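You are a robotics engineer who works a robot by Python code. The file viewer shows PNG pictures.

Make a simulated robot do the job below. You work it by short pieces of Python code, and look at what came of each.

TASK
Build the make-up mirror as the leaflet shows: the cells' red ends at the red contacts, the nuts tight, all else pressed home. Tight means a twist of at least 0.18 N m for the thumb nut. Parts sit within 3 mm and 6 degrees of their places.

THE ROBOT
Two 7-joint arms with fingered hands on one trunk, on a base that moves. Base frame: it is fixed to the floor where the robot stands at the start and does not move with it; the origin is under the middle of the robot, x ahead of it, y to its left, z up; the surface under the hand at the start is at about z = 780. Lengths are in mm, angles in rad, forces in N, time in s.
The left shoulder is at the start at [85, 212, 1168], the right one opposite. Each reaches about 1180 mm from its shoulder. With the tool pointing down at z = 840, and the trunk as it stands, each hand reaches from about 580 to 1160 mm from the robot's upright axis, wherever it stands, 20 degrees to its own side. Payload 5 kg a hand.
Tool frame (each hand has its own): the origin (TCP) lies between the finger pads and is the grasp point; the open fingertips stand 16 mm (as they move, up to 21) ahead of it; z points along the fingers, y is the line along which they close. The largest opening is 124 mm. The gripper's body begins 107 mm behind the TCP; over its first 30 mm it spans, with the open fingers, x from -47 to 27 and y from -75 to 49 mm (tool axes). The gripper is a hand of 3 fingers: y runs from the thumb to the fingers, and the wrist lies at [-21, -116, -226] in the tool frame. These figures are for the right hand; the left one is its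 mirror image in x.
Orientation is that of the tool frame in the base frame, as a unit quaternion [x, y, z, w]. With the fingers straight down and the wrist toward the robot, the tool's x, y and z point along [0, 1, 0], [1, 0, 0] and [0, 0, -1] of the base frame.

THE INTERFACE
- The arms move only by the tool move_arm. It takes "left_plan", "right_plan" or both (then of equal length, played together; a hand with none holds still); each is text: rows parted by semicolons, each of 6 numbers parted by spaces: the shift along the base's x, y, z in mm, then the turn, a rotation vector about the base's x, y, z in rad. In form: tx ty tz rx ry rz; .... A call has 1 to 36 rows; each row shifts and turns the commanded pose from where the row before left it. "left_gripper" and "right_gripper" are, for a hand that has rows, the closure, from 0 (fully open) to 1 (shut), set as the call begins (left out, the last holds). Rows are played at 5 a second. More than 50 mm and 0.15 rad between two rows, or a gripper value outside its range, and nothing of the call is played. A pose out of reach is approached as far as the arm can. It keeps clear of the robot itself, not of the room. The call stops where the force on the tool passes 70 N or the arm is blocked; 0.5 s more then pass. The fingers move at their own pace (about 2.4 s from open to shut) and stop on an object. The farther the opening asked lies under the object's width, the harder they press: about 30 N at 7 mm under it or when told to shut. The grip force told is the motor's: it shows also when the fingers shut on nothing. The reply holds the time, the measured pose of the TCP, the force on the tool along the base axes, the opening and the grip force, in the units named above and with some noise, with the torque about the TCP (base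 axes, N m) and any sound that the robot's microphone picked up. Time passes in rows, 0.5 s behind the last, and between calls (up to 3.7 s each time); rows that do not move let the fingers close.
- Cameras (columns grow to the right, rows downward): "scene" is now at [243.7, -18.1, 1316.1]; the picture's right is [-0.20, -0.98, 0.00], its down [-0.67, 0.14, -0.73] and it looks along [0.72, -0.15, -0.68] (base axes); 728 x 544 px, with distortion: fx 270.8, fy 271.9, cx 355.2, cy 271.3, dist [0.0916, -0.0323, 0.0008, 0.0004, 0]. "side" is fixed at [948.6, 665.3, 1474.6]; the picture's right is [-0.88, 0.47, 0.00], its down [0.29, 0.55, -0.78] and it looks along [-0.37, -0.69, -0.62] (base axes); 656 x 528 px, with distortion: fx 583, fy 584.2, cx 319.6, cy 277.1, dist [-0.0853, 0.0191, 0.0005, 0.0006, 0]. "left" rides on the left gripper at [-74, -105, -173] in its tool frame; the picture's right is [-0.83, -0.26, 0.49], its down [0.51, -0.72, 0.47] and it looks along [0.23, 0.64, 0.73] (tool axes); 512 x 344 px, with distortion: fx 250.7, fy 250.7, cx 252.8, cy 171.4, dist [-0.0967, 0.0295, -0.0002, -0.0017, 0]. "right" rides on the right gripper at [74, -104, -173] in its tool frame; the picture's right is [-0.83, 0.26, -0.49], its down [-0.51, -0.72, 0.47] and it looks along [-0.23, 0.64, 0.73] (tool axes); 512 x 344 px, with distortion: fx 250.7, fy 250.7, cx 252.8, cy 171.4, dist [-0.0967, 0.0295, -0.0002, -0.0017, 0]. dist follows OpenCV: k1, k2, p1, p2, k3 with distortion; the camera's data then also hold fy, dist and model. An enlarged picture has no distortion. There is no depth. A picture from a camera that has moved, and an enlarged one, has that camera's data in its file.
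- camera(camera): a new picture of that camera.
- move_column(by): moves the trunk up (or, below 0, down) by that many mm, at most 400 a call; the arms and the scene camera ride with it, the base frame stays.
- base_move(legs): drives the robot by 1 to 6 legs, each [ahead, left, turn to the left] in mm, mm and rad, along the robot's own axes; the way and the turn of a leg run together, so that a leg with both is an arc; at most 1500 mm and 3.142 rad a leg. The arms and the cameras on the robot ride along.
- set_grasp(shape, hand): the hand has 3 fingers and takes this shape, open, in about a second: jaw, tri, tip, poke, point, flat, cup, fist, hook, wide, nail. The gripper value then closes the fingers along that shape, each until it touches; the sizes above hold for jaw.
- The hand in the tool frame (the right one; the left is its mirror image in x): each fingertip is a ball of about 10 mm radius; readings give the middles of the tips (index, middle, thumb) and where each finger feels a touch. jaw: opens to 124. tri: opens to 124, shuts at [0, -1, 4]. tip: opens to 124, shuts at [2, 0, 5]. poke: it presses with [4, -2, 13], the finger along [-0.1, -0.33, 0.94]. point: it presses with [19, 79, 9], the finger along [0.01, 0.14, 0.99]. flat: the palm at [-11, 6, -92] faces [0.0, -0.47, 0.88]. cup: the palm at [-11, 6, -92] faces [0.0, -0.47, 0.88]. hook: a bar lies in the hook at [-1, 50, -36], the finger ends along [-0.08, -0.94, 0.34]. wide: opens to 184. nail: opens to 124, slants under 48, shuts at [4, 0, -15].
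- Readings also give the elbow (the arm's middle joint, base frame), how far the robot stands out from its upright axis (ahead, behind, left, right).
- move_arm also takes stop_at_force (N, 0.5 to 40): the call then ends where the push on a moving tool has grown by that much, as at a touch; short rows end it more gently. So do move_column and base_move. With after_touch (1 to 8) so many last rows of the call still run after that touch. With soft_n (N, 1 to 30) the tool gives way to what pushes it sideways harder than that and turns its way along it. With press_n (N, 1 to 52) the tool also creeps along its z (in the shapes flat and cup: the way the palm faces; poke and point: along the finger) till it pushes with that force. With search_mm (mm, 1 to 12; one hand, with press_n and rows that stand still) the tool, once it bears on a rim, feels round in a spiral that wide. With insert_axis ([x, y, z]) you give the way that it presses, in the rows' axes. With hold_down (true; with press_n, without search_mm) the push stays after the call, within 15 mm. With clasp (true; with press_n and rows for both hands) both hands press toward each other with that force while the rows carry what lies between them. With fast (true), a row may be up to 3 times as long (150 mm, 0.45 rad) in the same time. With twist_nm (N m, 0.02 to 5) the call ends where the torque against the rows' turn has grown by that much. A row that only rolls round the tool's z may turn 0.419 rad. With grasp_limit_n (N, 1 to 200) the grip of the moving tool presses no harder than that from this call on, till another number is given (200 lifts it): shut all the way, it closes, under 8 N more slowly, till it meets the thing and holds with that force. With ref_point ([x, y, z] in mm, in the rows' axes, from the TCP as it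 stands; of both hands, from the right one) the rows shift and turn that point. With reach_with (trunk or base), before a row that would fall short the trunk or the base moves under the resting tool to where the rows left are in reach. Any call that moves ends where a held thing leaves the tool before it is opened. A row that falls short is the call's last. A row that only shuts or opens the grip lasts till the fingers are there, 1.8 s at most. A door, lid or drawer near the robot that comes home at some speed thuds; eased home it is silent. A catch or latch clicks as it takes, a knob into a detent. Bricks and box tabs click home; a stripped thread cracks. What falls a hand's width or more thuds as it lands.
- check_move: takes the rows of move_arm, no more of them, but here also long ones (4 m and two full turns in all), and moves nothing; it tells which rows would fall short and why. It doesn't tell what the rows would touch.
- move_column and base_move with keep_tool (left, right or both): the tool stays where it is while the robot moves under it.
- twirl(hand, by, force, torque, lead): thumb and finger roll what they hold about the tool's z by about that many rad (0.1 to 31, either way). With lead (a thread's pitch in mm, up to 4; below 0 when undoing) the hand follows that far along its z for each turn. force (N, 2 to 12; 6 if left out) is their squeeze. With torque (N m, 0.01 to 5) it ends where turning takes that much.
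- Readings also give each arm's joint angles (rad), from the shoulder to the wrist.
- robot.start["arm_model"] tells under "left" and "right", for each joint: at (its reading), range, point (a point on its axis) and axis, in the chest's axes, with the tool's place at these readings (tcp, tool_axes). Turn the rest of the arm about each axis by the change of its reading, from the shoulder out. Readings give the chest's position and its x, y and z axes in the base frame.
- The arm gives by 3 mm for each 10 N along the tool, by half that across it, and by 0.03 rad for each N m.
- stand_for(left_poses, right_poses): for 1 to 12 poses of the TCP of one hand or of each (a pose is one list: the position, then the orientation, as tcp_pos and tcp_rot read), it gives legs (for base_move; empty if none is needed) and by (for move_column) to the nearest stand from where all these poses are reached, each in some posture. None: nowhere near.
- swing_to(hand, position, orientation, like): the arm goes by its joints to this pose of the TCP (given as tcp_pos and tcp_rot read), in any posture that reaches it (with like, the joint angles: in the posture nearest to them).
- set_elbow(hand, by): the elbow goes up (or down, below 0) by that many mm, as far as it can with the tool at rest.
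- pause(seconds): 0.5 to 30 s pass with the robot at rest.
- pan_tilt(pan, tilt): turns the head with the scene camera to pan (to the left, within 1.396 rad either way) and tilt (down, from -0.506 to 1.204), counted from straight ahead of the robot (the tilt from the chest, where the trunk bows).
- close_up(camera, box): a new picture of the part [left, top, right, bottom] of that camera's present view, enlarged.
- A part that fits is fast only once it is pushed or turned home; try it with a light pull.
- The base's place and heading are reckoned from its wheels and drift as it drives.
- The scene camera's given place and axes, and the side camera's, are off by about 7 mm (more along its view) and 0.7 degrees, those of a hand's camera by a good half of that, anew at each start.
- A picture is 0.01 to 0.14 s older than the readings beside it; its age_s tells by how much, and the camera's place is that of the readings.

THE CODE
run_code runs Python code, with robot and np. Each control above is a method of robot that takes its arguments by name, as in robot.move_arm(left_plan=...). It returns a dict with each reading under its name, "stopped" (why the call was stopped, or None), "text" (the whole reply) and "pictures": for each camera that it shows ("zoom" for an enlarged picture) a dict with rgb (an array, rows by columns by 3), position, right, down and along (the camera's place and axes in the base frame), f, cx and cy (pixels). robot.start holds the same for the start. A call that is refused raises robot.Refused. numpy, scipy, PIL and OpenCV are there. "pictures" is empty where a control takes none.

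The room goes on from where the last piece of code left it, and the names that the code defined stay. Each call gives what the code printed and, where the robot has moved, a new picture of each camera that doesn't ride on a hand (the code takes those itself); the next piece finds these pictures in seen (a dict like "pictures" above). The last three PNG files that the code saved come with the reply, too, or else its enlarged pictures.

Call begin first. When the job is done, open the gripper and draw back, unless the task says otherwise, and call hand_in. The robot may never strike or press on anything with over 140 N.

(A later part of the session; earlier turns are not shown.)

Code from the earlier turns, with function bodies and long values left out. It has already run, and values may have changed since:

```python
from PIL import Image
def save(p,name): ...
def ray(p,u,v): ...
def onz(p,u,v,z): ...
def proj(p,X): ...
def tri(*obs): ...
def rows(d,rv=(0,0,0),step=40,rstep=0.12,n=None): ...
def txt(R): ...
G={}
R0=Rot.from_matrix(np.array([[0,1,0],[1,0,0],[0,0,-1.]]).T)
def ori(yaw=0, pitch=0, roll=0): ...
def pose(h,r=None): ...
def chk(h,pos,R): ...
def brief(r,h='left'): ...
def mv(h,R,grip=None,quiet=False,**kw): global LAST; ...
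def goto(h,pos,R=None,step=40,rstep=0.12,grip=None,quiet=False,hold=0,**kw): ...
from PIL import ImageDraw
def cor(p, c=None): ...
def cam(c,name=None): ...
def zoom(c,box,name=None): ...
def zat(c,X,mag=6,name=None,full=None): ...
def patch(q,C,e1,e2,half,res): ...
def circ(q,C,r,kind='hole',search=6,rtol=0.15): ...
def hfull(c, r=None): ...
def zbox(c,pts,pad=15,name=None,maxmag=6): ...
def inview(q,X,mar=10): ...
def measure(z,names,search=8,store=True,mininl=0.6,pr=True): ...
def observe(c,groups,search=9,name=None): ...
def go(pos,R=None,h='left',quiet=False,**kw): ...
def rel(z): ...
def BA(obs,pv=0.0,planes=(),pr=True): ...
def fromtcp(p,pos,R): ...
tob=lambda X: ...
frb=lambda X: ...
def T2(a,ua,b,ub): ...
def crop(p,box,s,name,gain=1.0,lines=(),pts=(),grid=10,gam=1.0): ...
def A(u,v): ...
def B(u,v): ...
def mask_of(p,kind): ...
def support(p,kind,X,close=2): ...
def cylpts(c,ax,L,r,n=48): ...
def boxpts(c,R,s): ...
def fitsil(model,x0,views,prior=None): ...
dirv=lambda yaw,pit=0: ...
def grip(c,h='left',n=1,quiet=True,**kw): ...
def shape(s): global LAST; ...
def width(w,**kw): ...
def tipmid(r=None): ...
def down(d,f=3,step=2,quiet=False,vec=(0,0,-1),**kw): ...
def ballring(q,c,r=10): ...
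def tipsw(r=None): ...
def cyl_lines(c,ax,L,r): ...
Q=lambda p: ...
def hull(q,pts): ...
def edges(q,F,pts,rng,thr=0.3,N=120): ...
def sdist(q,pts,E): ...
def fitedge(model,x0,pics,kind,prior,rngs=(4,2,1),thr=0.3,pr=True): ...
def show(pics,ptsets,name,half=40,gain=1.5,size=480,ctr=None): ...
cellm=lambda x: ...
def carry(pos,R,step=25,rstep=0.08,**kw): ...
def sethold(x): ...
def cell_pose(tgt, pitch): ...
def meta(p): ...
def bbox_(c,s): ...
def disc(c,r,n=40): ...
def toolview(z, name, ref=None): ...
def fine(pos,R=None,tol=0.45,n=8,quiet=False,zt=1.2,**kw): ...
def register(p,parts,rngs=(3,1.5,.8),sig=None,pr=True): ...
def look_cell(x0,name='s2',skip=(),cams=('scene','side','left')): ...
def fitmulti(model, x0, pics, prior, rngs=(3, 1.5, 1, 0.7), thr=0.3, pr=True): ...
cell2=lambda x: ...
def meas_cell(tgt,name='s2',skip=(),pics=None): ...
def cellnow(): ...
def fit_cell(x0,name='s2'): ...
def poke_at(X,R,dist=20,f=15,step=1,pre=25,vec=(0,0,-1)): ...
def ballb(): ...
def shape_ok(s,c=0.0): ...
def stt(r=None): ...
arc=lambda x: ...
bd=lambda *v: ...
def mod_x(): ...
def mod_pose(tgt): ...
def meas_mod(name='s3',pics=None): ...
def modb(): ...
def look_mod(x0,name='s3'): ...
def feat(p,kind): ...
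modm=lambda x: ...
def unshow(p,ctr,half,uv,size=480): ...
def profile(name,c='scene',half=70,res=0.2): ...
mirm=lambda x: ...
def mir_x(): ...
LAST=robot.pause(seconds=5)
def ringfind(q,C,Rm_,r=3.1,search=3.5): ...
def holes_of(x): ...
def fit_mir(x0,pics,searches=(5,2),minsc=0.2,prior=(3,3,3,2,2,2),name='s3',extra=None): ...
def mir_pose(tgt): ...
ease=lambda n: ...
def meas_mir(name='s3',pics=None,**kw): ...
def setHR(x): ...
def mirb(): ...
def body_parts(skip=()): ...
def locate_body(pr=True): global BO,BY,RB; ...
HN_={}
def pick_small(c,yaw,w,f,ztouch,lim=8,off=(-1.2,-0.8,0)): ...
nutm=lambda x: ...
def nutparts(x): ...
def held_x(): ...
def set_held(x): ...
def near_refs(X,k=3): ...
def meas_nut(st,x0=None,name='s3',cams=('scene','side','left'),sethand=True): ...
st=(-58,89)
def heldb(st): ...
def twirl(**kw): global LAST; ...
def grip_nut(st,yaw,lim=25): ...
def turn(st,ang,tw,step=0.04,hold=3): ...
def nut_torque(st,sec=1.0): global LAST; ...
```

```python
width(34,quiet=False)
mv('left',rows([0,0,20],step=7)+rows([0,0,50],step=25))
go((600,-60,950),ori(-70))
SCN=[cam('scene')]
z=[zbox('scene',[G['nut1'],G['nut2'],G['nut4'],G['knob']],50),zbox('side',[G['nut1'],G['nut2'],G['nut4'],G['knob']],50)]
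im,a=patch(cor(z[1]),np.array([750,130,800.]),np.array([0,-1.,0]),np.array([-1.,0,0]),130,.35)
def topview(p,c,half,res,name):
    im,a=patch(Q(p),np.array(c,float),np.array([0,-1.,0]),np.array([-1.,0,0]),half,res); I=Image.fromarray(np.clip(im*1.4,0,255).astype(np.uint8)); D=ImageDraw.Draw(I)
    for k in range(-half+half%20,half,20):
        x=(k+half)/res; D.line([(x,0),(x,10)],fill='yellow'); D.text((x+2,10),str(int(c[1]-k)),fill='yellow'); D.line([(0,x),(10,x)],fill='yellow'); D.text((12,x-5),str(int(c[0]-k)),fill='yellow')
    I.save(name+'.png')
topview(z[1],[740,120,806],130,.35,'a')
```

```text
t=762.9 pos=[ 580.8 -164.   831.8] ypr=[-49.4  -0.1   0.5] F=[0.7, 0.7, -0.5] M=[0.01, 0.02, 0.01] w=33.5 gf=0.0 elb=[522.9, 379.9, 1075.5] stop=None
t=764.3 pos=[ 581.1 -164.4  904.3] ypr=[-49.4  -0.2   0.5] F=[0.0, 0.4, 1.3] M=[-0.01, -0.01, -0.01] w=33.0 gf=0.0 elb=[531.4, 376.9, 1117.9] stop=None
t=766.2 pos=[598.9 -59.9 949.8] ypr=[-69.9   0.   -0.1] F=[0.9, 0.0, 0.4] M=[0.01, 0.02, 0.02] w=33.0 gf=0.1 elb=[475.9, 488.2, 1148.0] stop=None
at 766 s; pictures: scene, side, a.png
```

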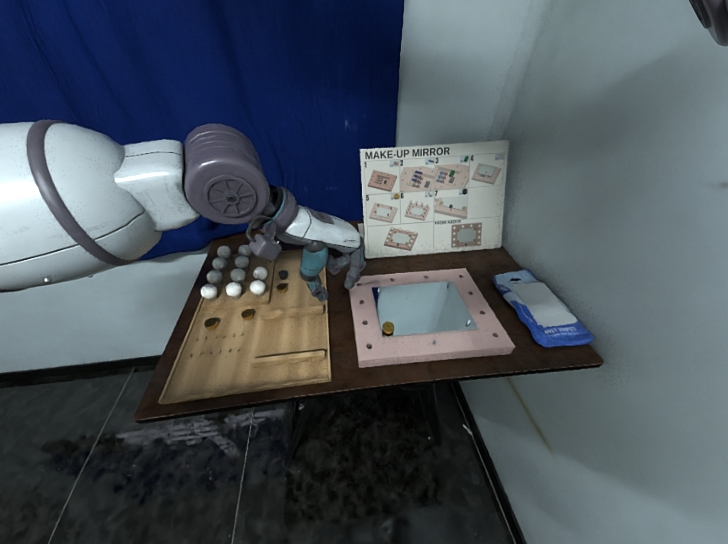

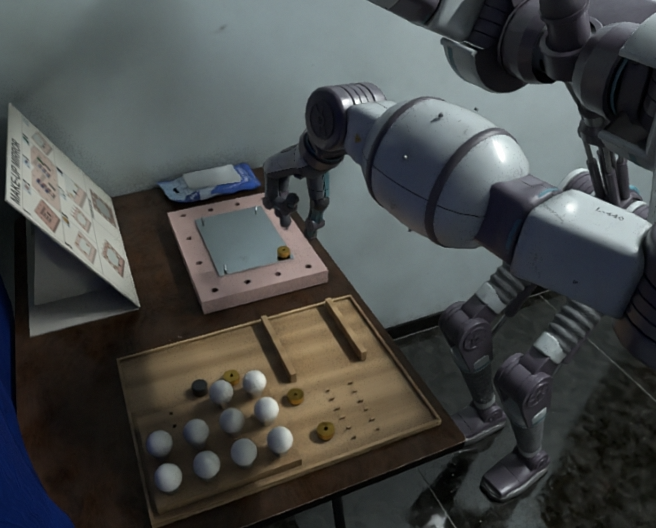

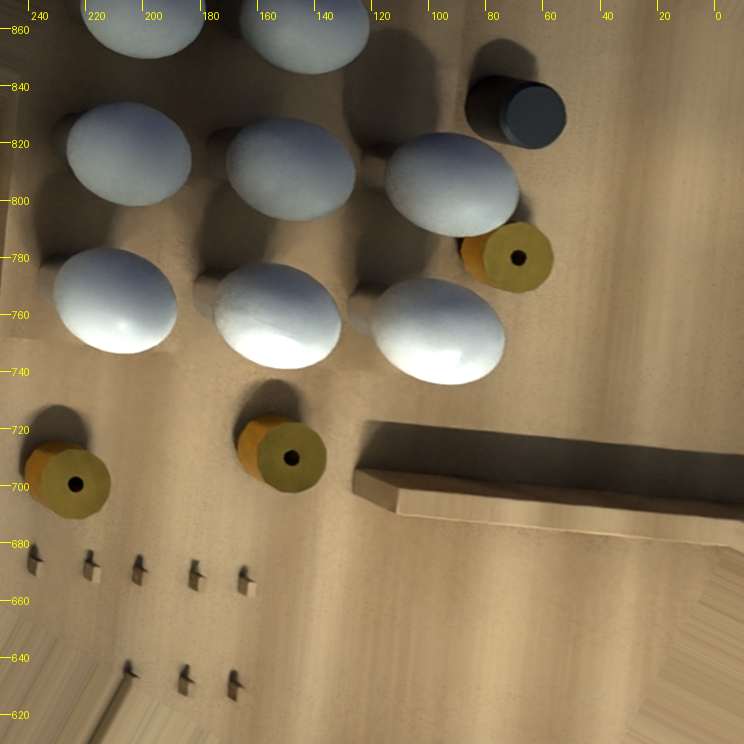

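```python
def fetch_nut(n,pyaw,st,yaw):
    r=pick_small(G[n]-[0,0,4.5],pyaw,33,2.5,802.5)
    if 'left_touch' not in r['text'] or r['stopped']: raise RuntimeError('no nut')
    HN_['c']=np.array([-1.5,-0.8,9.0])
    Rn=ori(yaw); tp=frb([*st,28])-Rn.apply(HN_['c'])
    mv('left',rows([0,0,15],n=1),quiet=True)
    r=carry(tp+[0,0,30],Rn,step=35)
    if r['stopped']: raise RuntimeError('stopped')
    goto('left',tp,Rn,step=12,quiet=True)
    SCN[:]=[cam('scene')]; return meas_nut(st),Rn
st=(58,-89); x,Rn=fetch_nut('nut2',-78,st,-45)
```

```text
it 5 err [ 1.1  1.8 -0.5] t=775.8 pos=[709.3 143.4 806. ] ypr=[-78.2   0.   -0.1] F=[-0.1, 0.4, 0.2] M=[0.01, -0.03, 0.02] w=33.0 gf=0.0 elb=[393.3, 568.7, 1081.8] stop=None
t=777.8 pos=[707.5 141.6 802.9] ypr=[-77.9   0.1   0. ] F=[-0.2, 0.5, 0.3] M=[0.02, 0.0, 0.01] w=36.8 gf=0.0 elb=[390.3, 568.7, 1080.1] stop=stopped in row 7 (left hand): the force on the tool changed by as much as was asked; the commanded pose now lies on the row's line, as far along as the tool got
   stopped in row 7 (left hand): the force on the tool changed by as much as was asked; the commanded pose now lies on the row's line, as far along as the tool got
t=780.8 pos=[707.3 141.6 803.1] ypr=[-77.9   0.1   0. ] F=[-0.6, -0.3, 3.0] M=[-0.08, -0.02, 0.02] w=19.9 gf=8.4 elb=[391.1, 568.8, 1082.1] stop=None
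   left_touch: [[-1.9, 14.3, 8.8], -, [-0.6, -13.7, 5.0]]
[[-2.3, 17.1, 5.8], [13.3, -2.7, -70.6], [0.8, -22.6, 3.0]]
t=782.5 pos=[707.5 142.5 862.4] ypr=[-77.9   0.2   0. ] F=[-0.4, 0.2, -0.2] M=[0.0, 0.01, -0.01] w=19.9 gf=5.6 elb=[392.8, 574.5, 1105.9] stop=None
   left_touch: [[0.1, 12.1, 5.1], -, [-0.3, -13.7, 4.2]]
[[-1.4, 19.2, 5.6], [13.3, -2.7, -70.6], [0.8, -22.6, 3.0]] [-0.273 -0.62   9.534]
t=787.0 pos=[ 678.1 -351.2  877.1] ypr=[-45.1  -0.1   0.1] F=[-0.4, -0.9, -0.3] M=[-0.01, 0.0, 0.04] w=20.3 gf=8.3 elb=[559.5, 183.7, 1101.2] stop=None
   left_touch: [[0.2, 11.9, 4.6], -, [-0.9, -12.5, 4.3]]
   inliers [('scene', 0, 21, 23), ('side', 0, 68, 95), ('side', 1, 48, 48), ('left', 0, 49, 73), ('left', 1, 36, 42)]
nut off stud [ 1.76 -0.02 27.83] tilt [-0.4  0.6] moved [ 0.8  0.6 -0.4 -0.2  0.6]
at 788 s; pictures: scene, side, s3.png
```

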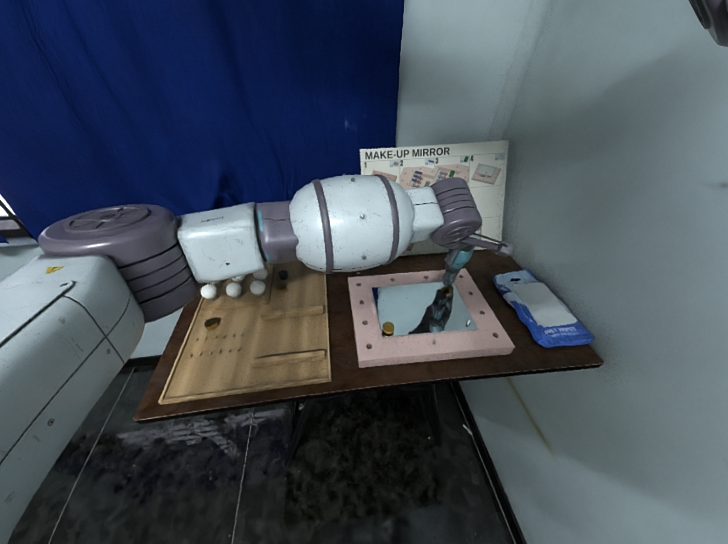

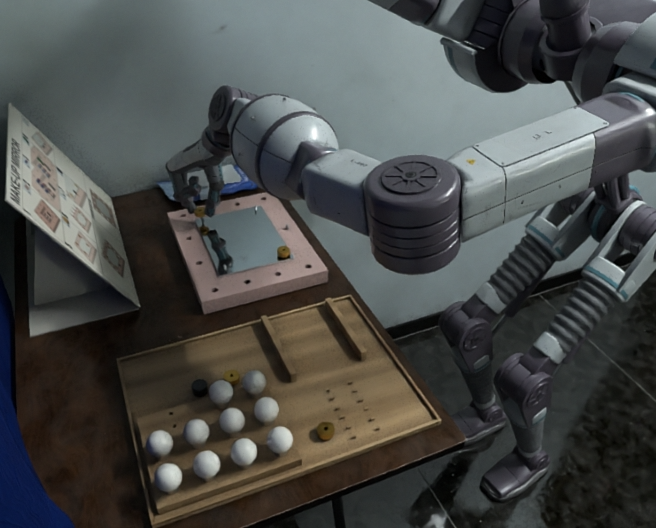

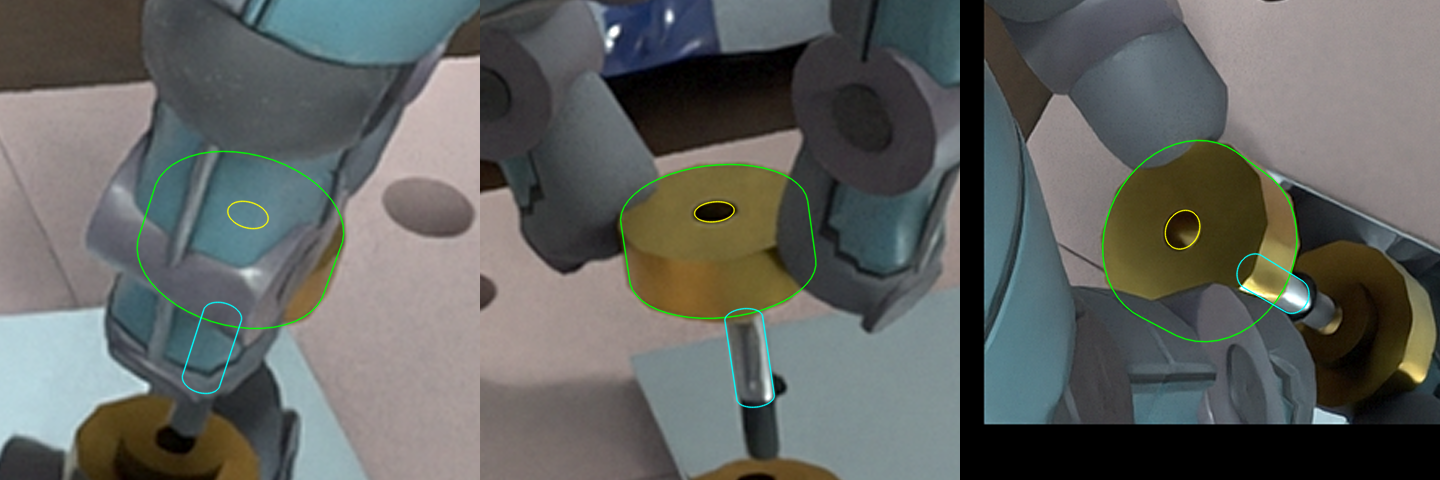

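```python
def set_nut(st,Rn):
    tp=frb([*st,26])-Rn.apply(HN_['c']); fine(tp,Rn,tol=.5,n=7); heldb(st)
    r=down(13,3,.6); heldb(st)
    x=meas_nut(st,name='s2'); b=tob(x[:3])-[*st,0]
    return b[2]<17.5 and np.linalg.norm(b[:2])<1.2
def run_down(st):
    r=twirl(by=13,force=6,torque=0.1,lead=0.9)
    x=meas_nut(st,[*frb([*st,13.6]),0,0],sethand=False,cams=('side','left'))
    p,_=pose('left'); dz=(x[2]+7.9)-p[2]
    if abs(dz)>0.6: mv('left',rows([0,0,dz],n=1),quiet=True)
    r=twirl(by=13,force=7,torque=0.1,lead=0.6)
    x=meas_nut(st,[*frb([*st,12.3]),0,0],sethand=False,cams=('side','left')); return x
if set_nut(st,Rn): x=run_down(st)
```

```text
it 6 err [-1.1  0.1 -1.4] t=791.3 pos=[ 676.2 -352.8  844.1] ypr=[-45.   -0.    0.1] F=[-0.1, -0.3, 1.2] M=[0.02, -0.01, 0.02] w=19.8 gf=7.7 elb=[556.5, 183.8, 1086.9] stop=None
   left_touch: [[0.5, 11.2, 5.5], -, [-1.5, -13.2, 4.0]]
held off [-1.1 -0.  24.6]
t=796.0 pos=[ 676.4 -352.7  835.5] ypr=[-45.   -0.    0.1] F=[0.6, -0.4, 1.0] M=[0.0, 0.0, 0.0] w=19.7 gf=7.9 elb=[554.6, 182.9, 1077.1] stop=stopped in row 21 (left hand): the force on the tool changed by as much as was asked; the commanded pose now lies on the row's line, as far along as the tool got
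   left_touch: [[0.6, 12.0, 5.1], -, [-0.8, -13.7, 3.6]]
   stopped in row 21 (left hand): the force on the tool changed by as much as was asked; the commanded pose now lies on the row's line, as far along as the tool got
held off [-0.9  0.1 16. ]
   inliers [('scene', 0, 19, 20), ('side', 0, 60, 93), ('side', 1, 48, 48), ('left', 0, 42, 65), ('left', 1, 43, 48)]
nut off stud [ 0.01 -0.04 15.77] tilt [-0.3  1.1] moved [ 0.8 -0.2 -0.3  0.1  0.5]
t=835.9 pos=[ 677.  -352.1  833.1] ypr=[-45.   -0.    0.1] F=[-0.4, -0.7, 0.1] M=[0.0, 0.02, 0.02] w=28.8 gf=0.1 elb=[554.4, 181.0, 1077.2] stop=None
   fingers rolled: 12.985
   strokes: 20
[[-3.9, 23.8, 5.2], [12.5, -3.2, -61.7], [1.7, -25.4, 3.1]]
   inliers [('side', 0, 62, 82), ('side', 1, 48, 48), ('left', 0, 66, 93), ('left', 1, 15, 19)]
nut off stud [-0.02 -0.01 13.15] tilt [-0.   0.4] moved [-0.  -0.  -0.4 -0.   0.4]
t=881.0 pos=[ 678.1 -352.7  830.7] ypr=[-77.5   0.5   0. ] F=[-0.2, 0.1, 1.0] M=[0.04, 0.02, 0.04] w=24.8 gf=0.1 elb=[557.2, 189.5, 1068.9] stop=the twist at the wrist rose to the torque asked for
   left_touch: [[-2.1, 12.4, 5.0], -, [-2.7, -18.5, 9.0]]
   fingers rolled: 8.343
   strokes: 15
   stopped: the twist at the wrist rose to the torque asked for
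[[-2.2, 20.7, 4.5], [12.7, -1.7, -70.9], [-2.5, -23.3, 4.3]]
   inliers [('side', 0, 37, 54), ('side', 1, 42, 48), ('left', 0, 61, 72), ('left', 1, 21, 35)]
nut off stud [ 0.18 -0.31 12.25] tilt [-1.4  0. ] moved [ 0.2 -0.3 -0.  -1.4  0. ]
at 881 s; pictures: scene, side, s2.png, s3.png
```

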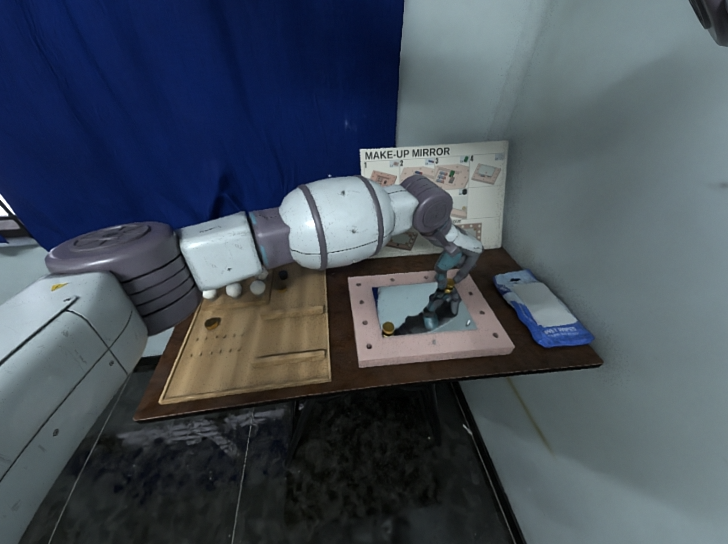

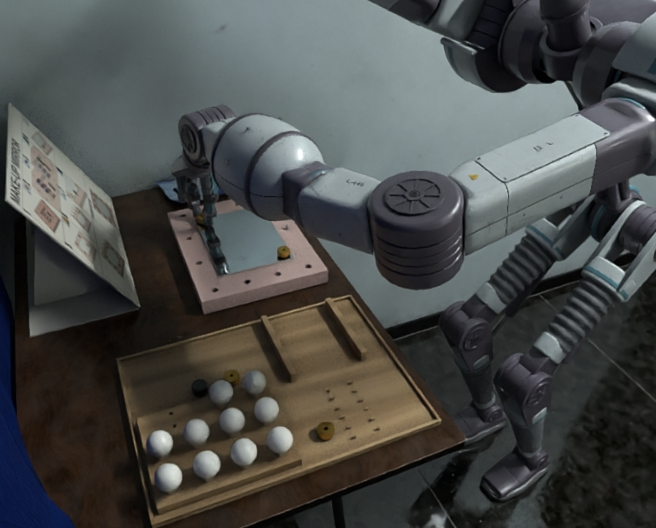

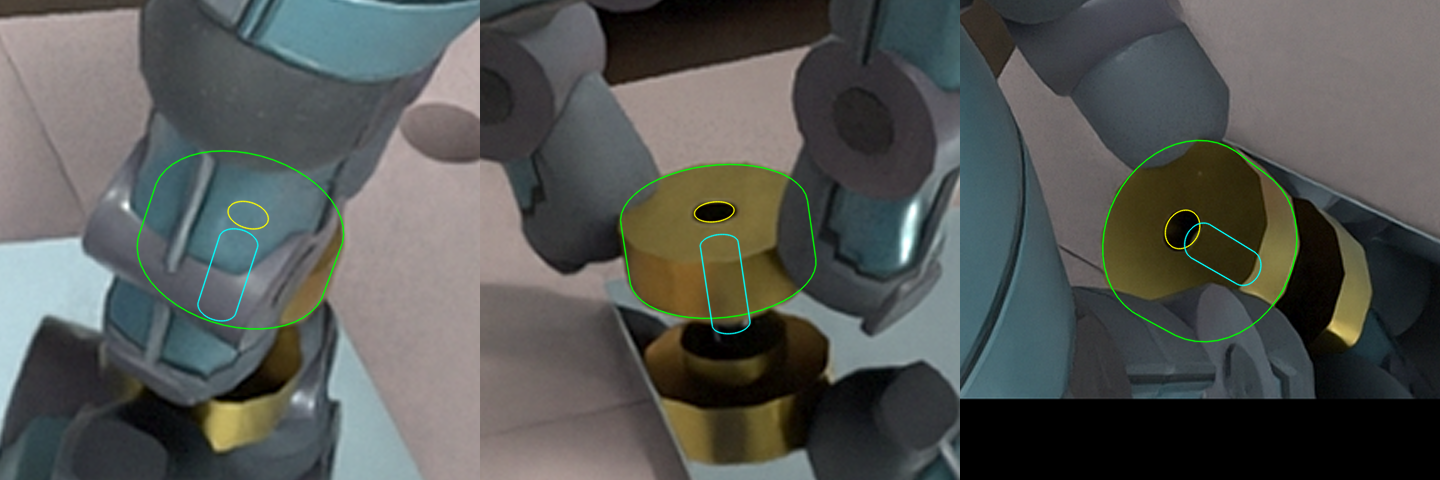

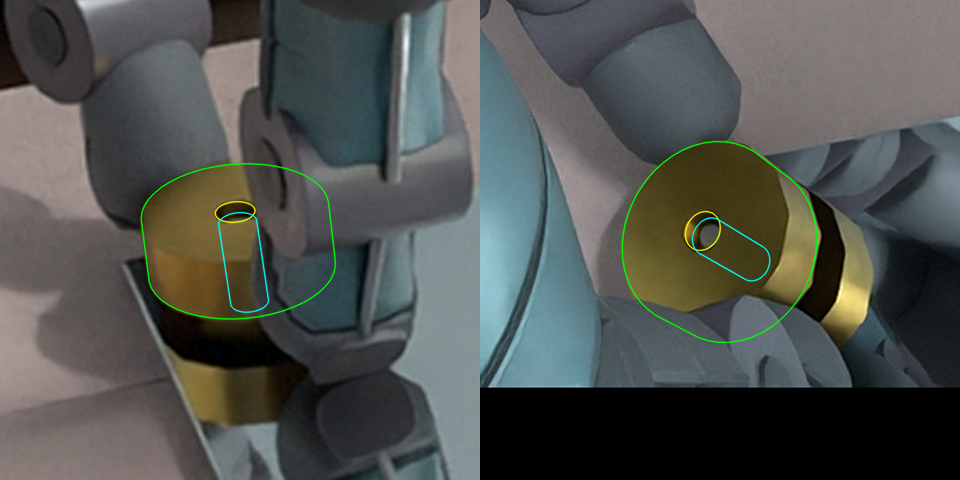

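```python
def tighten(st,yaw0=-15,yawmin=-85,target=0.245):
    for k in range(3):
        grip_nut(st,yaw0); mv('left',rows([0,0,0.8],n=1),quiet=True); T=nut_torque(st,.5)
        while (pose('left')[1]*R0.inv()).as_euler('ZYX',degrees=True)[0]>yawmin:
            a=0.16 if T<0.12 else 0.09 if T<0.19 else 0.05
            p,R=pose('left'); ref=frb([*st,0])-p; ref[2]=0
            r=mv('left',rows([0,0,0],[0,0,-a],rstep=.035),quiet=True,twist_nm=max(0.3-T,0.08),ref_point=list(map(float,ref)))
            T=nut_torque(st,.5)
            if T>target-0.02:
                T=np.mean([T,nut_torque(st,.5),nut_torque(st,.5)])
                if T>=target-0.005: print('TIGHT',round(T,3)); return T
            if np.linalg.norm(LAST['left_ft_force'][:2])>8: print('side force'); break
            if LAST['left_grip_width']<14: print('slipped off'); break
        width(33)
    return T
T=tighten(st)
x=meas_nut(st,[*frb([*st,12.1]),0,0],sethand=False,cams=('side','left'))
```

```text
t=889.3 pos=[ 676.2 -352.3  831.6] ypr=[-15.    0.1  -0.1] F=[-0.3, -0.6, -0.5] M=[0.0, 0.0, 0.01] w=33.3 gf=0.0 elb=[547.8, 144.1, 1058.5] stop=stopped in row 7 (left hand): the force on the tool changed by as much as was asked; the commanded pose now lies on the row's line, as far along as the tool got
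   left_touch: [-, -, [-4.8, -31.1, 16.0]]
   stopped in row 7 (left hand): the force on the tool changed by as much as was asked; the commanded pose now lies on the row's line, as far along as the tool got
t=892.0 pos=[ 676.1 -352.4  831.4] ypr=[-14.9   0.    0. ] F=[0.6, 0.5, -0.5] M=[0.02, -0.03, 0.07] w=19.2 gf=25.1 elb=[547.8, 144.1, 1058.5] stop=None
   left_touch: [[-2.0, 11.9, 5.1], -, [0.3, -11.4, 2.8]]
[[-2.1, 18.0, 5.2], [12.0, -2.6, -70.5], [0.0, -19.2, 3.1]]
torque about stud 0.060 F [ 0.   1.3 -2.8] z 831.9 yaw -14.9 [[-2.7, 12.2, 5.5], None, [0.1, -12.0, 3.9]]
torque about stud 0.150 F [-1.8  0.2 -3.6] z 831.4 yaw -23.9 [[-3.0, 11.7, 4.6], None, [-1.4, -12.2, 3.9]]
torque about stud 0.120 F [-0.8  0.7 -1. ] z 831.2 yaw -29.1 [[-3.4, 12.1, 4.7], None, [-1.8, -13.5, 4.2]]
torque about stud 0.192 F [-0.4 -3.5 -1.1] z 831.3 yaw -38.3 [[-3.4, 11.8, 4.7], None, [-1.4, -12.6, 4.2]]
torque about stud 0.181 F [-1.  -1.8 -0.9] z 831.3 yaw -41.2 [[-2.4, 11.6, 4.2], None, [0.7, -11.5, 4.4]]
torque about stud 0.261 F [-0.8 -2.7 -1. ] z 831.0 yaw -46.2 [[-2.8, 12.8, 4.9], None, [1.1, -11.9, 3.5]]
torque about stud 0.211 F [-0.8 -3.  -0.9] z 831.0 yaw -46.2 [[-2.9, 12.9, 5.7], None, [0.8, -12.2, 4.3]]
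torque about stud 0.240 F [ 0.2 -2.8 -2. ] z 831.0 yaw -46.2 [[-2.9, 13.2, 4.2], None, [0.9, -12.5, 4.4]]
torque about stud 0.223 F [-2.6 -1.6 -0.7] z 831.0 yaw -49.1 [[-2.6, 11.5, 4.8], None, [1.1, -12.8, 4.2]]
torque about stud 0.211 F [-1.3 -3.7 -0.9] z 831.1 yaw -51.8 [[-3.3, 13.5, 5.4], None, [0.3, -12.2, 3.6]]
torque about stud 0.232 F [-1.9 -3.8 -0.7] z 831.1 yaw -54.8 [[-3.2, 12.6, 4.4], None, [1.0, -12.0, 4.5]]
torque about stud 0.222 F [-1.5 -3.4 -1.3] z 831.1 yaw -54.8 [[-2.8, 13.3, 5.0], None, [1.4, -11.8, 4.2]]
torque about stud 0.231 F [-1.1 -3.7 -0.5] z 831.1 yaw -54.8 [[-2.5, 12.9, 4.9], None, [1.1, -12.4, 3.8]]
torque about stud 0.284 F [-3.8 -1.8 -0.5] z 831.2 yaw -57.8 [[-3.6, 11.2, 5.8], None, [1.0, -11.9, 3.6]]
torque about stud 0.244 F [-3.2 -1.4 -0.8] z 831.2 yaw -57.8 [[-3.0, 11.8, 5.2], None, [1.2, -12.3, 3.8]]
torque about stud 0.244 F [-3.9 -2.3 -0.3] z 831.2 yaw -57.8 [[-3.6, 12.6, 4.4], None, [1.2, -12.2, 4.3]]
TIGHT 0.257
   inliers [('side', 0, 26, 61), ('side', 1, 41, 48), ('left', 0, 36, 57), ('left', 1, 23, 31)]
nut off stud [ 0.1  -0.06 12.34] tilt [-0.6 -0. ] moved [ 0.1 -0.1  0.2 -0.6 -0. ]
at 909 s; pictures: scene, side, s3.png
```

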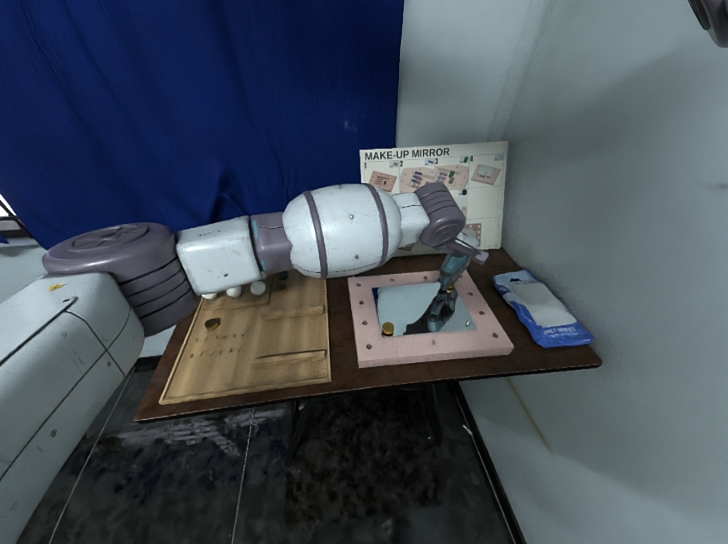

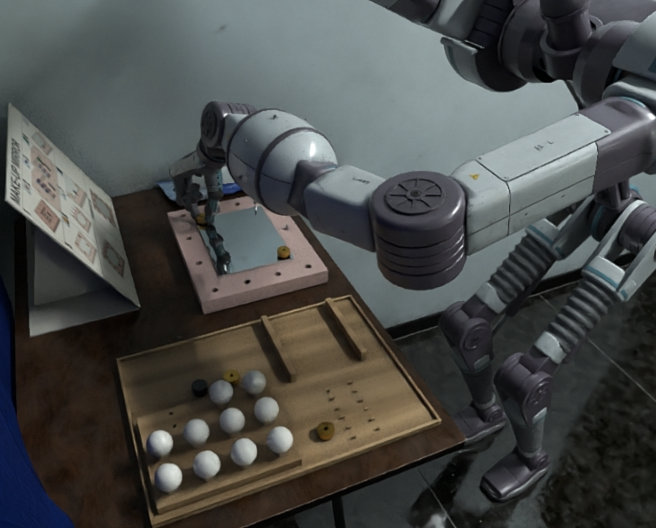

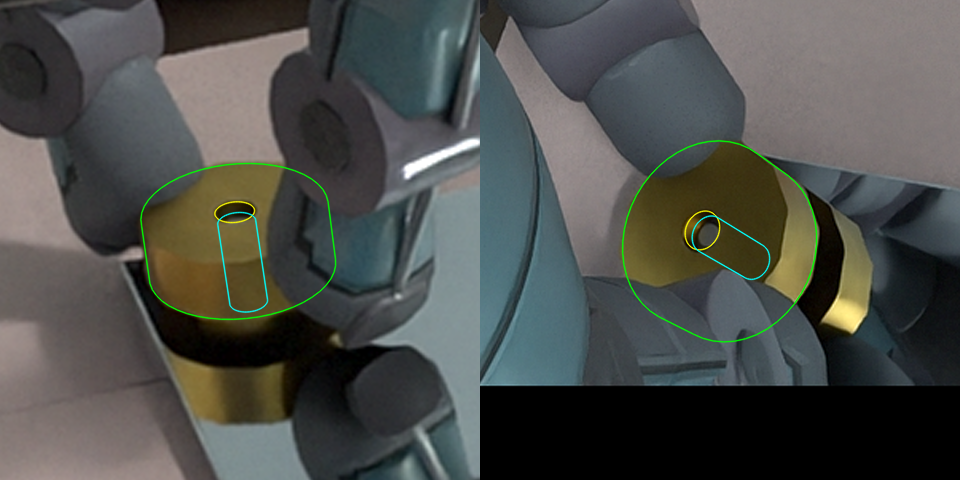

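```python
width(34)
mv('left',rows([0,0,20],step=7)+rows([0,0,50],step=25))
import inspect
```

```text
t=913.4 pos=[ 677.  -351.1  901.8] ypr=[-57.8   0.2   0.2] F=[1.0, 0.3, 0.0] M=[0.01, 0.03, 0.01] w=33.5 gf=0.0 elb=[558.2, 193.4, 1106.3] stop=None
at 913 s; pictures: scene, side
```

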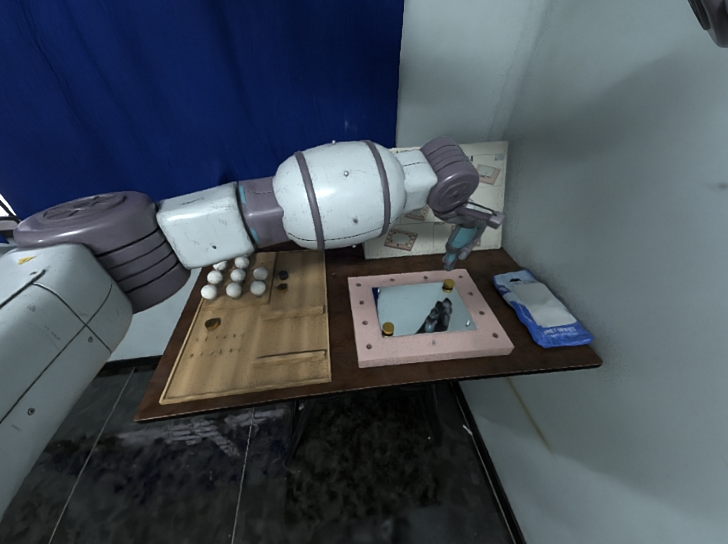

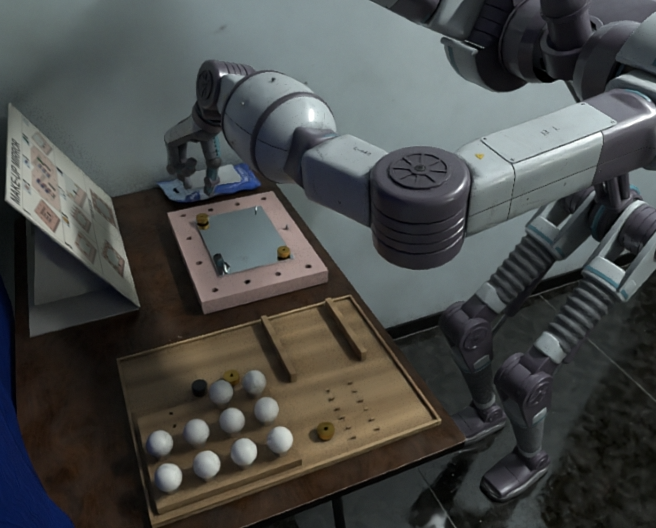

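```python
st=(-58,-89)
print(G['nut1'],G['nut4'])
mv('left',rows([0,0,30],step=30),quiet=True)
r=carry([700,200,930],ori(-78),step=45)
x,Rn=fetch_nut('nut1',-78,st,-45)
```

```text
[697.736 218.762 798.008] [777.896  61.428 797.584]
t=917.5 pos=[699.2 198.7 929. ] ypr=[-78.2  -0.2   0.1] F=[-0.5, 0.4, -0.7] M=[-0.02, 0.02, -0.02] w=33.4 gf=0.0 elb=[358.3, 603.1, 1113.1] stop=None
it 2 err [ 0.5 -0.2  0.5] t=924.6 pos=[699.6 218.  807. ] ypr=[-77.9   0.1   0. ] F=[-0.5, -1.0, -0.8] M=[0.0, 0.0, -0.01] w=33.4 gf=0.2 elb=[345.2, 602.4, 1071.7] stop=None
t=926.3 pos=[698.7 220.  802.6] ypr=[-77.9   0.1   0. ] F=[0.1, 0.6, 0.6] M=[0.0, -0.02, 0.03] w=33.4 gf=0.1 elb=[344.1, 601.4, 1070.6] stop=stopped in row 6 (left hand): the force on the tool changed by as much as was asked; the commanded pose now lies on the row's line, as far along as the tool got
   left_touch: [[-4.5, 29.8, 17.3], -, -]
   stopped in row 6 (left hand): the force on the tool changed by as much as was asked; the commanded pose now lies on the row's line, as far along as the tool got
t=929.5 pos=[699.5 218.8 803. ] ypr=[-77.8  -0.    0.1] F=[1.4, 0.3, 2.6] M=[-0.06, 0.0, 0.02] w=21.8 gf=7.7 elb=[343.9, 602.4, 1073.2] stop=None
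   left_touch: [[-4.2, 15.9, 9.0], -, [-0.9, -12.2, 3.4]]
[[-3.2, 20.4, 5.4], [12.2, -3.0, -70.0], [0.5, -20.6, 3.8]]
t=931.2 pos=[699.1 219.3 862.6] ypr=[-77.8  -0.    0.1] F=[0.7, 0.4, -0.6] M=[-0.02, -0.02, 0.01] w=23.2 gf=7.8 elb=[342.2, 605.9, 1087.5] stop=None
   left_touch: [[-2.2, 13.1, 5.7], -, [-1.9, -11.7, 2.5]]
[[-1.9, 19.4, 4.7], [12.2, -2.5, -70.6], [-0.9, -21.0, 2.9]] [-1.752 -0.337  9.489]
t=935.9 pos=[ 563.1 -340.2  876.4] ypr=[-45.2   0.1  -0.2] F=[0.5, 0.3, -1.2] M=[-0.03, 0.0, 0.02] w=22.0 gf=8.6 elb=[544.8, 192.7, 1044.7] stop=None
   left_touch: [[-1.5, 12.9, 5.2], -, [-1.3, -11.7, 3.0]]
   inliers [('scene', 1, 3, 9), ('side', 0, 77, 98), ('side', 1, 48, 48), ('left', 0, 52, 86), ('left', 1, 26, 38)]
nut off stud [ 0.44 -0.49 28.19] tilt [1.1 1.3] moved [ 0.3 -1.2 -0.3  0.8  1.5]
at 937 s; pictures: scene, side, s3.png
```

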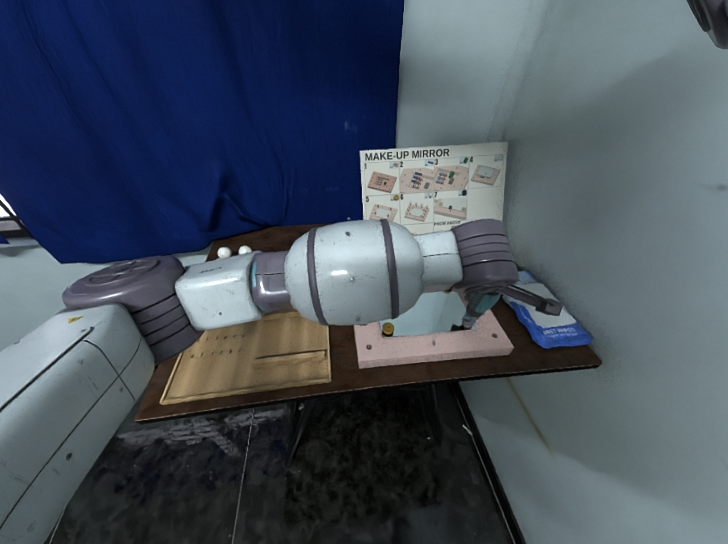

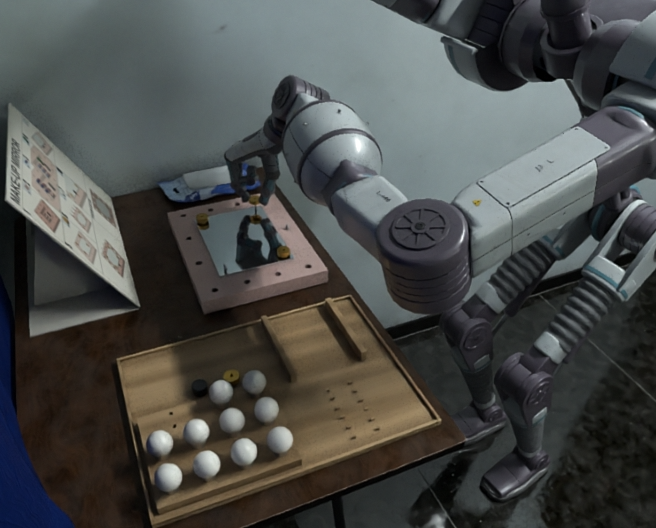

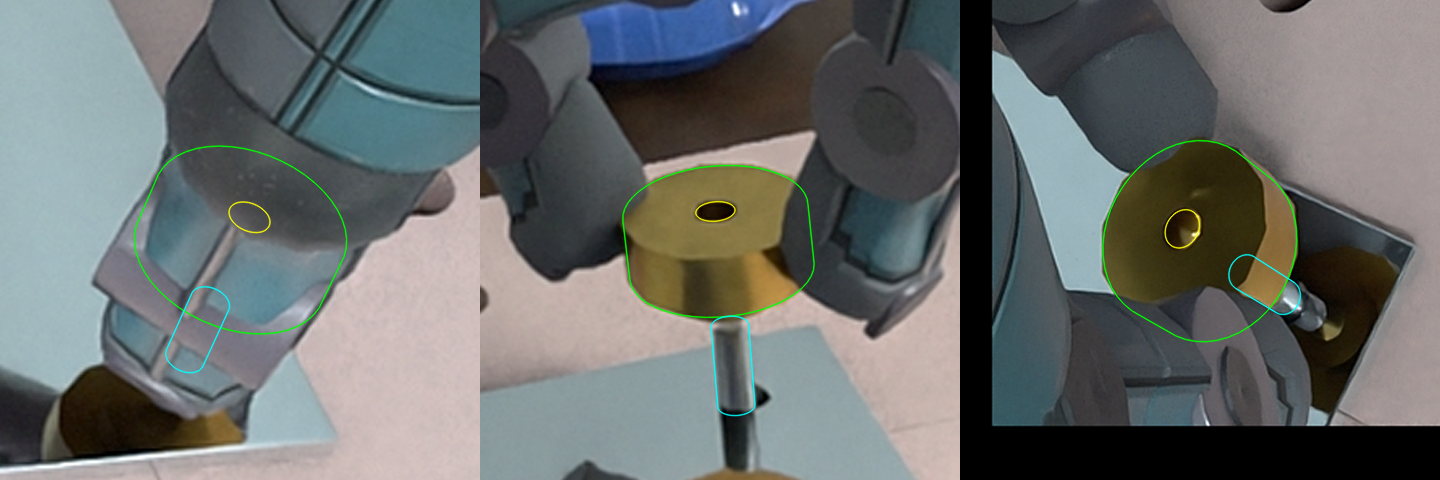

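```python
ok=set_nut(st,Rn); print(ok)
if ok: x=run_down(st)
```

```text
it 6 err [ 0.3 -0.1  0.8] t=940.3 pos=[ 562.6 -339.4  846.2] ypr=[-45.2  -0.4   0.1] F=[0.2, -0.6, -0.7] M=[-0.03, 0.05, -0.02] w=22.0 gf=7.8 elb=[540.8, 198.6, 1027.8] stop=None
   left_touch: [[-1.4, 13.3, 5.0], -, [0.0, -13.1, 2.1]]
held off [ 0.4 -0.1 26.8]
t=945.3 pos=[ 563.4 -337.6  834.9] ypr=[-45.2  -0.5   0. ] F=[-0.8, -1.8, 1.2] M=[-0.01, -0.03, 0.01] w=20.7 gf=8.1 elb=[535.3, 201.0, 1022.5] stop=None
   left_touch: [[-2.6, 12.6, 4.3], -, [-2.9, -11.5, 4.1]]
held off [ 1.   1.7 15.5]
   inliers [('scene', 1, 0, 12), ('side', 0, 68, 95), ('side', 1, 48, 48), ('left', 0, 48, 73), ('left', 1, 38, 48)]
nut off stud [-0.02  0.05 15.7 ] tilt [-0.6  1. ] moved [-1.2 -1.6  0.2 -1.1 -0. ]
True
t=985.2 pos=[ 562.3 -336.8  831.9] ypr=[-45.2  -0.4  -0. ] F=[0.1, -0.2, 0.5] M=[-0.01, 0.03, 0.0] w=31.2 gf=0.0 elb=[538.6, 200.4, 1018.9] stop=None
   fingers rolled: 12.968
   strokes: 20
[[-2.6, 25.3, 5.5], [12.2, -4.5, -59.8], [-0.1, -25.2, 3.0]]
   inliers [('side', 0, 83, 91), ('side', 1, 48, 48), ('left', 0, 71, 99), ('left', 1, 12, 21)]
nut off stud [-0.04 -0.09 13.12] tilt [-0.2  0.1] moved [-0.  -0.1 -0.5 -0.2  0.1]
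t=1028.9 pos=[ 563.1 -340.1  832.1] ypr=[-81.7  -0.4   0.3] F=[-0.3, 0.0, 0.6] M=[0.0, -0.01, -0.02] w=28.6 gf=0.0 elb=[544.7, 221.3, 1040.5] stop=the twist at the wrist rose to the torque asked for
   left_touch: [-, -, [-6.0, -27.0, 16.5]]
   fingers rolled: 8.657
   strokes: 14
   stopped: the twist at the wrist rose to the torque asked for
[[-1.9, 22.6, 5.6], [12.9, -2.8, -70.8], [-0.9, -23.6, 3.5]]
   inliers [('side', 0, 27, 46), ('side', 1, 48, 48), ('left', 0, 68, 76), ('left', 1, 9, 11)]
nut off stud [-0.02 -0.24 12.19] tilt [0.7 0.4] moved [-0.  -0.2 -0.1  0.7  0.4]
at 1029 s; pictures: scene, side, s2.png, s3.png
```

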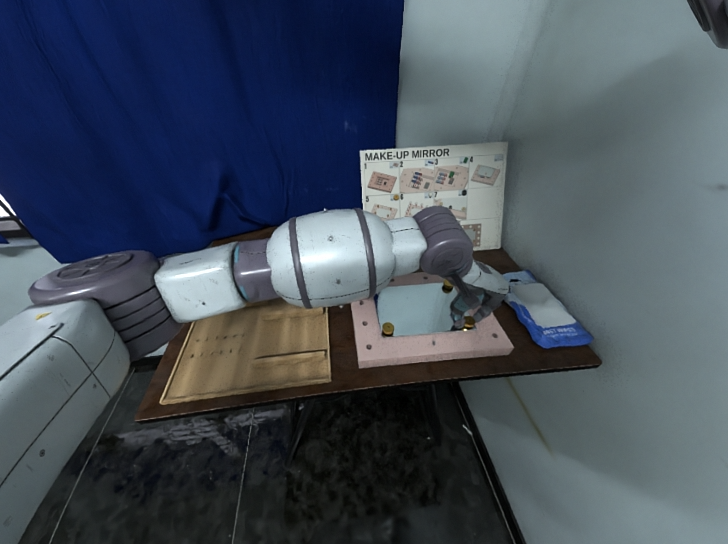

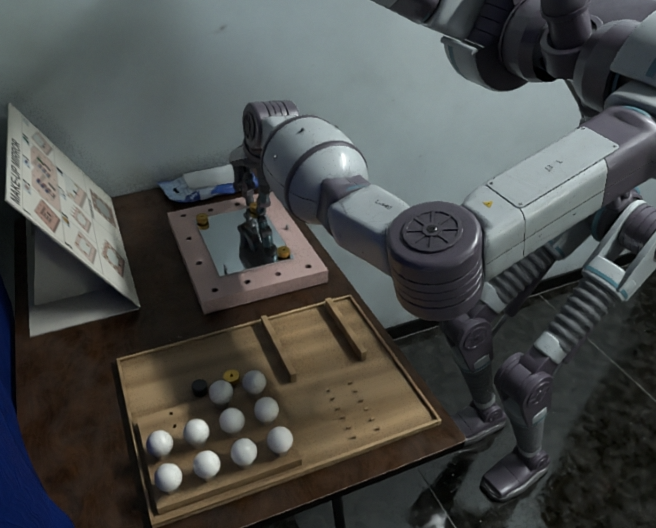

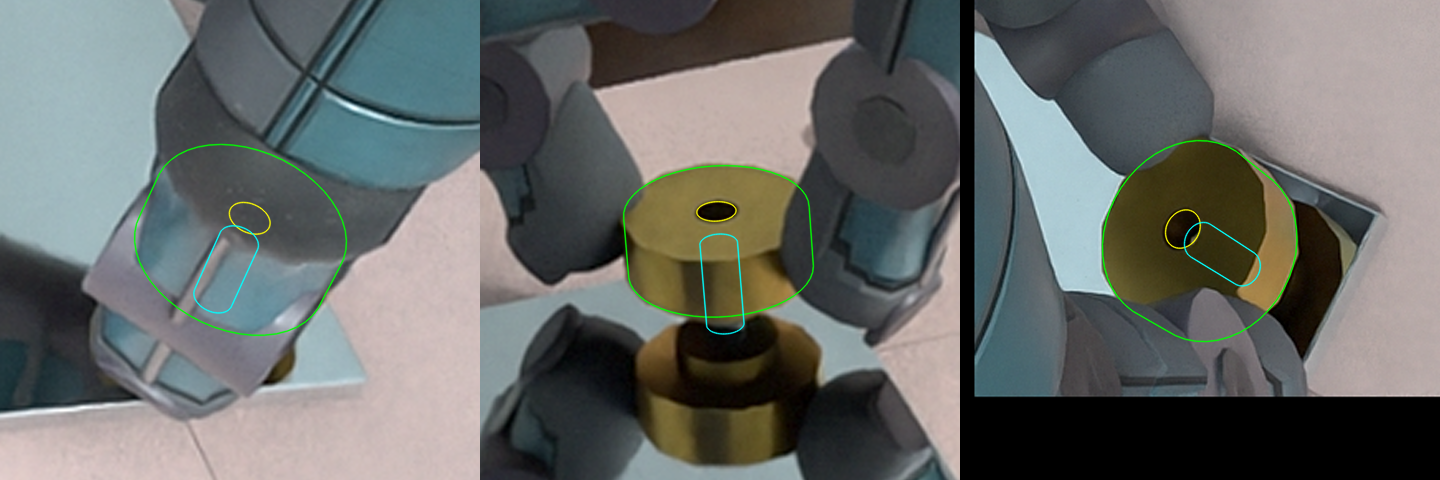

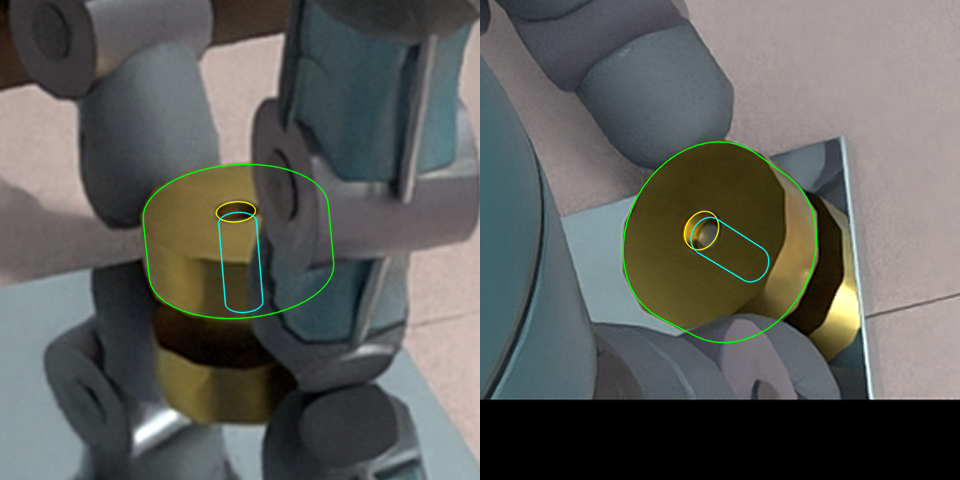

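```python
T=tighten(st)
x=meas_nut(st,[*frb([*st,12.1]),0,0],sethand=False,cams=('side','left'))
```

```text
t=1038.3 pos=[ 562.4 -340.9  831.5] ypr=[-15.   -0.1   0.1] F=[-0.1, -0.1, 0.7] M=[0.04, -0.03, -0.02] w=33.5 gf=0.0 elb=[532.9, 147.6, 1019.7] stop=stopped in row 9 (left hand): the force on the tool changed by as much as was asked; the commanded pose now lies on the row's line, as far along as the tool got
   left_touch: [[-4.7, 29.2, 16.9], -, -]
   stopped in row 9 (left hand): the force on the tool changed by as much as was asked; the commanded pose now lies on the row's line, as far along as the tool got
t=1041.5 pos=[ 562.2 -341.4  831.8] ypr=[-15.1  -0.1  -0.1] F=[-0.4, 0.4, 0.8] M=[-0.05, -0.02, -0.08] w=17.4 gf=25.0 elb=[532.9, 147.6, 1019.7] stop=None
   left_touch: [[-0.9, 10.9, 5.5], -, [-0.7, -12.9, 4.0]]
[[-1.7, 17.2, 5.4], [11.4, -2.7, -71.3], [1.2, -21.8, 2.8]]
torque about stud -0.050 F [-0.3 -0.2  0.7] z 831.9 yaw -15.1 [[-1.9, 10.9, 5.0], None, [0.3, -14.3, 4.4]]
torque about stud 0.005 F [0.3 3.4 0.2] z 831.9 yaw -24.1 [[-1.4, 10.1, 5.3], None, [-3.1, -13.9, 4.0]]
torque about stud 0.092 F [1.1 1.  0.2] z 831.9 yaw -33.0 [[-1.8, 10.4, 5.0], None, [-3.1, -14.0, 3.7]]
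torque about stud -0.134 F [-2.6 -7.5  2.5] z 834.7 yaw -42.6 [[-0.2, 10.3, 5.3], None, [5.7, -12.8, 4.8]]
torque about stud 0.019 F [ 3.6 -1.7 13.6] z 838.3 yaw -51.5 [[-1.6, 9.0, 12.0], None, [-2.2, -13.8, 12.9]]
slipped off
t=1062.1 pos=[ 561.4 -339.3  831.9] ypr=[-14.7   0.2  -0.1] F=[-0.2, -0.4, 2.2] M=[-0.01, -0.02, 0.04] w=16.9 gf=24.8 elb=[532.0, 144.8, 1013.5] stop=None
   left_touch: [[-1.9, 12.5, 5.6], -, [-0.3, -11.9, 3.9]]
[[-2.2, 18.0, 4.3], [13.2, -2.1, -71.5], [-0.6, -20.5, 3.3]]
torque about stud 0.010 F [0.  0.  0.2] z 832.0 yaw -14.7 [[-2.0, 12.1, 5.2], None, [-0.3, -12.2, 3.5]]
torque about stud 0.161 F [-0.2  1.7 -0.1] z 832.5 yaw -23.8 [[-2.1, 12.0, 4.5], None, [-2.4, -12.2, 4.3]]
torque about stud 0.005 F [-8.1 -1.  11.2] z 838.6 yaw -29.5 [[-4.3, -4.3, 9.3], None, None]
side force
t=1080.2 pos=[ 562.7 -339.5  830.6] ypr=[-15.3  -0.6  -0. ] F=[1.9, 0.7, 1.7] M=[-0.02, -0.09, 0.0] w=20.6 gf=24.9 elb=[535.7, 144.7, 1017.2] stop=None
   left_touch: [[-3.0, 14.2, 5.5], -, [-1.7, -11.2, 2.8]]
[[-3.8, 18.9, 6.1], [12.0, -3.3, -70.9], [-0.2, -18.0, 2.8]]
torque about stud 0.024 F [ 3.3 -0.5 -0.1] z 830.7 yaw -15.1 [[-3.2, 14.2, 6.1], None, [-2.1, -11.5, 4.1]]
torque about stud 0.084 F [ 2.2  3.  -1.2] z 831.5 yaw -24.1 [[-3.4, 13.0, 4.8], None, [-3.6, -10.8, 4.1]]
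torque about stud 0.195 F [2.9 3.7 0.4] z 831.4 yaw -33.0 [[-3.8, 13.8, 5.0], None, [-4.5, -9.8, 3.7]]
torque about stud 0.205 F [ 3.5  1.  -0.8] z 831.6 yaw -35.7 [[-3.1, 14.1, 4.3], None, [-2.5, -10.2, 3.9]]
torque about stud 0.248 F [1.9 0.9 0.2] z 831.7 yaw -38.6 [[-3.0, 14.2, 5.3], None, [-2.1, -9.3, 3.9]]
torque about stud 0.268 F [ 0.7 -0.6  0.1] z 831.6 yaw -38.6 [[-3.1, 13.9, 5.2], None, [-2.2, -9.9, 3.9]]
torque about stud 0.266 F [ 1.7 -0.8  0.5] z 831.8 yaw -38.6 [[-2.9, 13.8, 4.9], None, [-1.6, -9.7, 3.4]]
TIGHT 0.261
   inliers [('side', 0, 43, 88), ('side', 1, 0, 10), ('left', 0, 21, 49), ('left', 1, 23, 38)]
nut off stud [ 1.58 -1.05 10.33] tilt [ -2.  -12.5] moved [  1.5  -1.2  -1.8  -2.  -12.5]
at 1088 s; pictures: scene, side, s3.png
```

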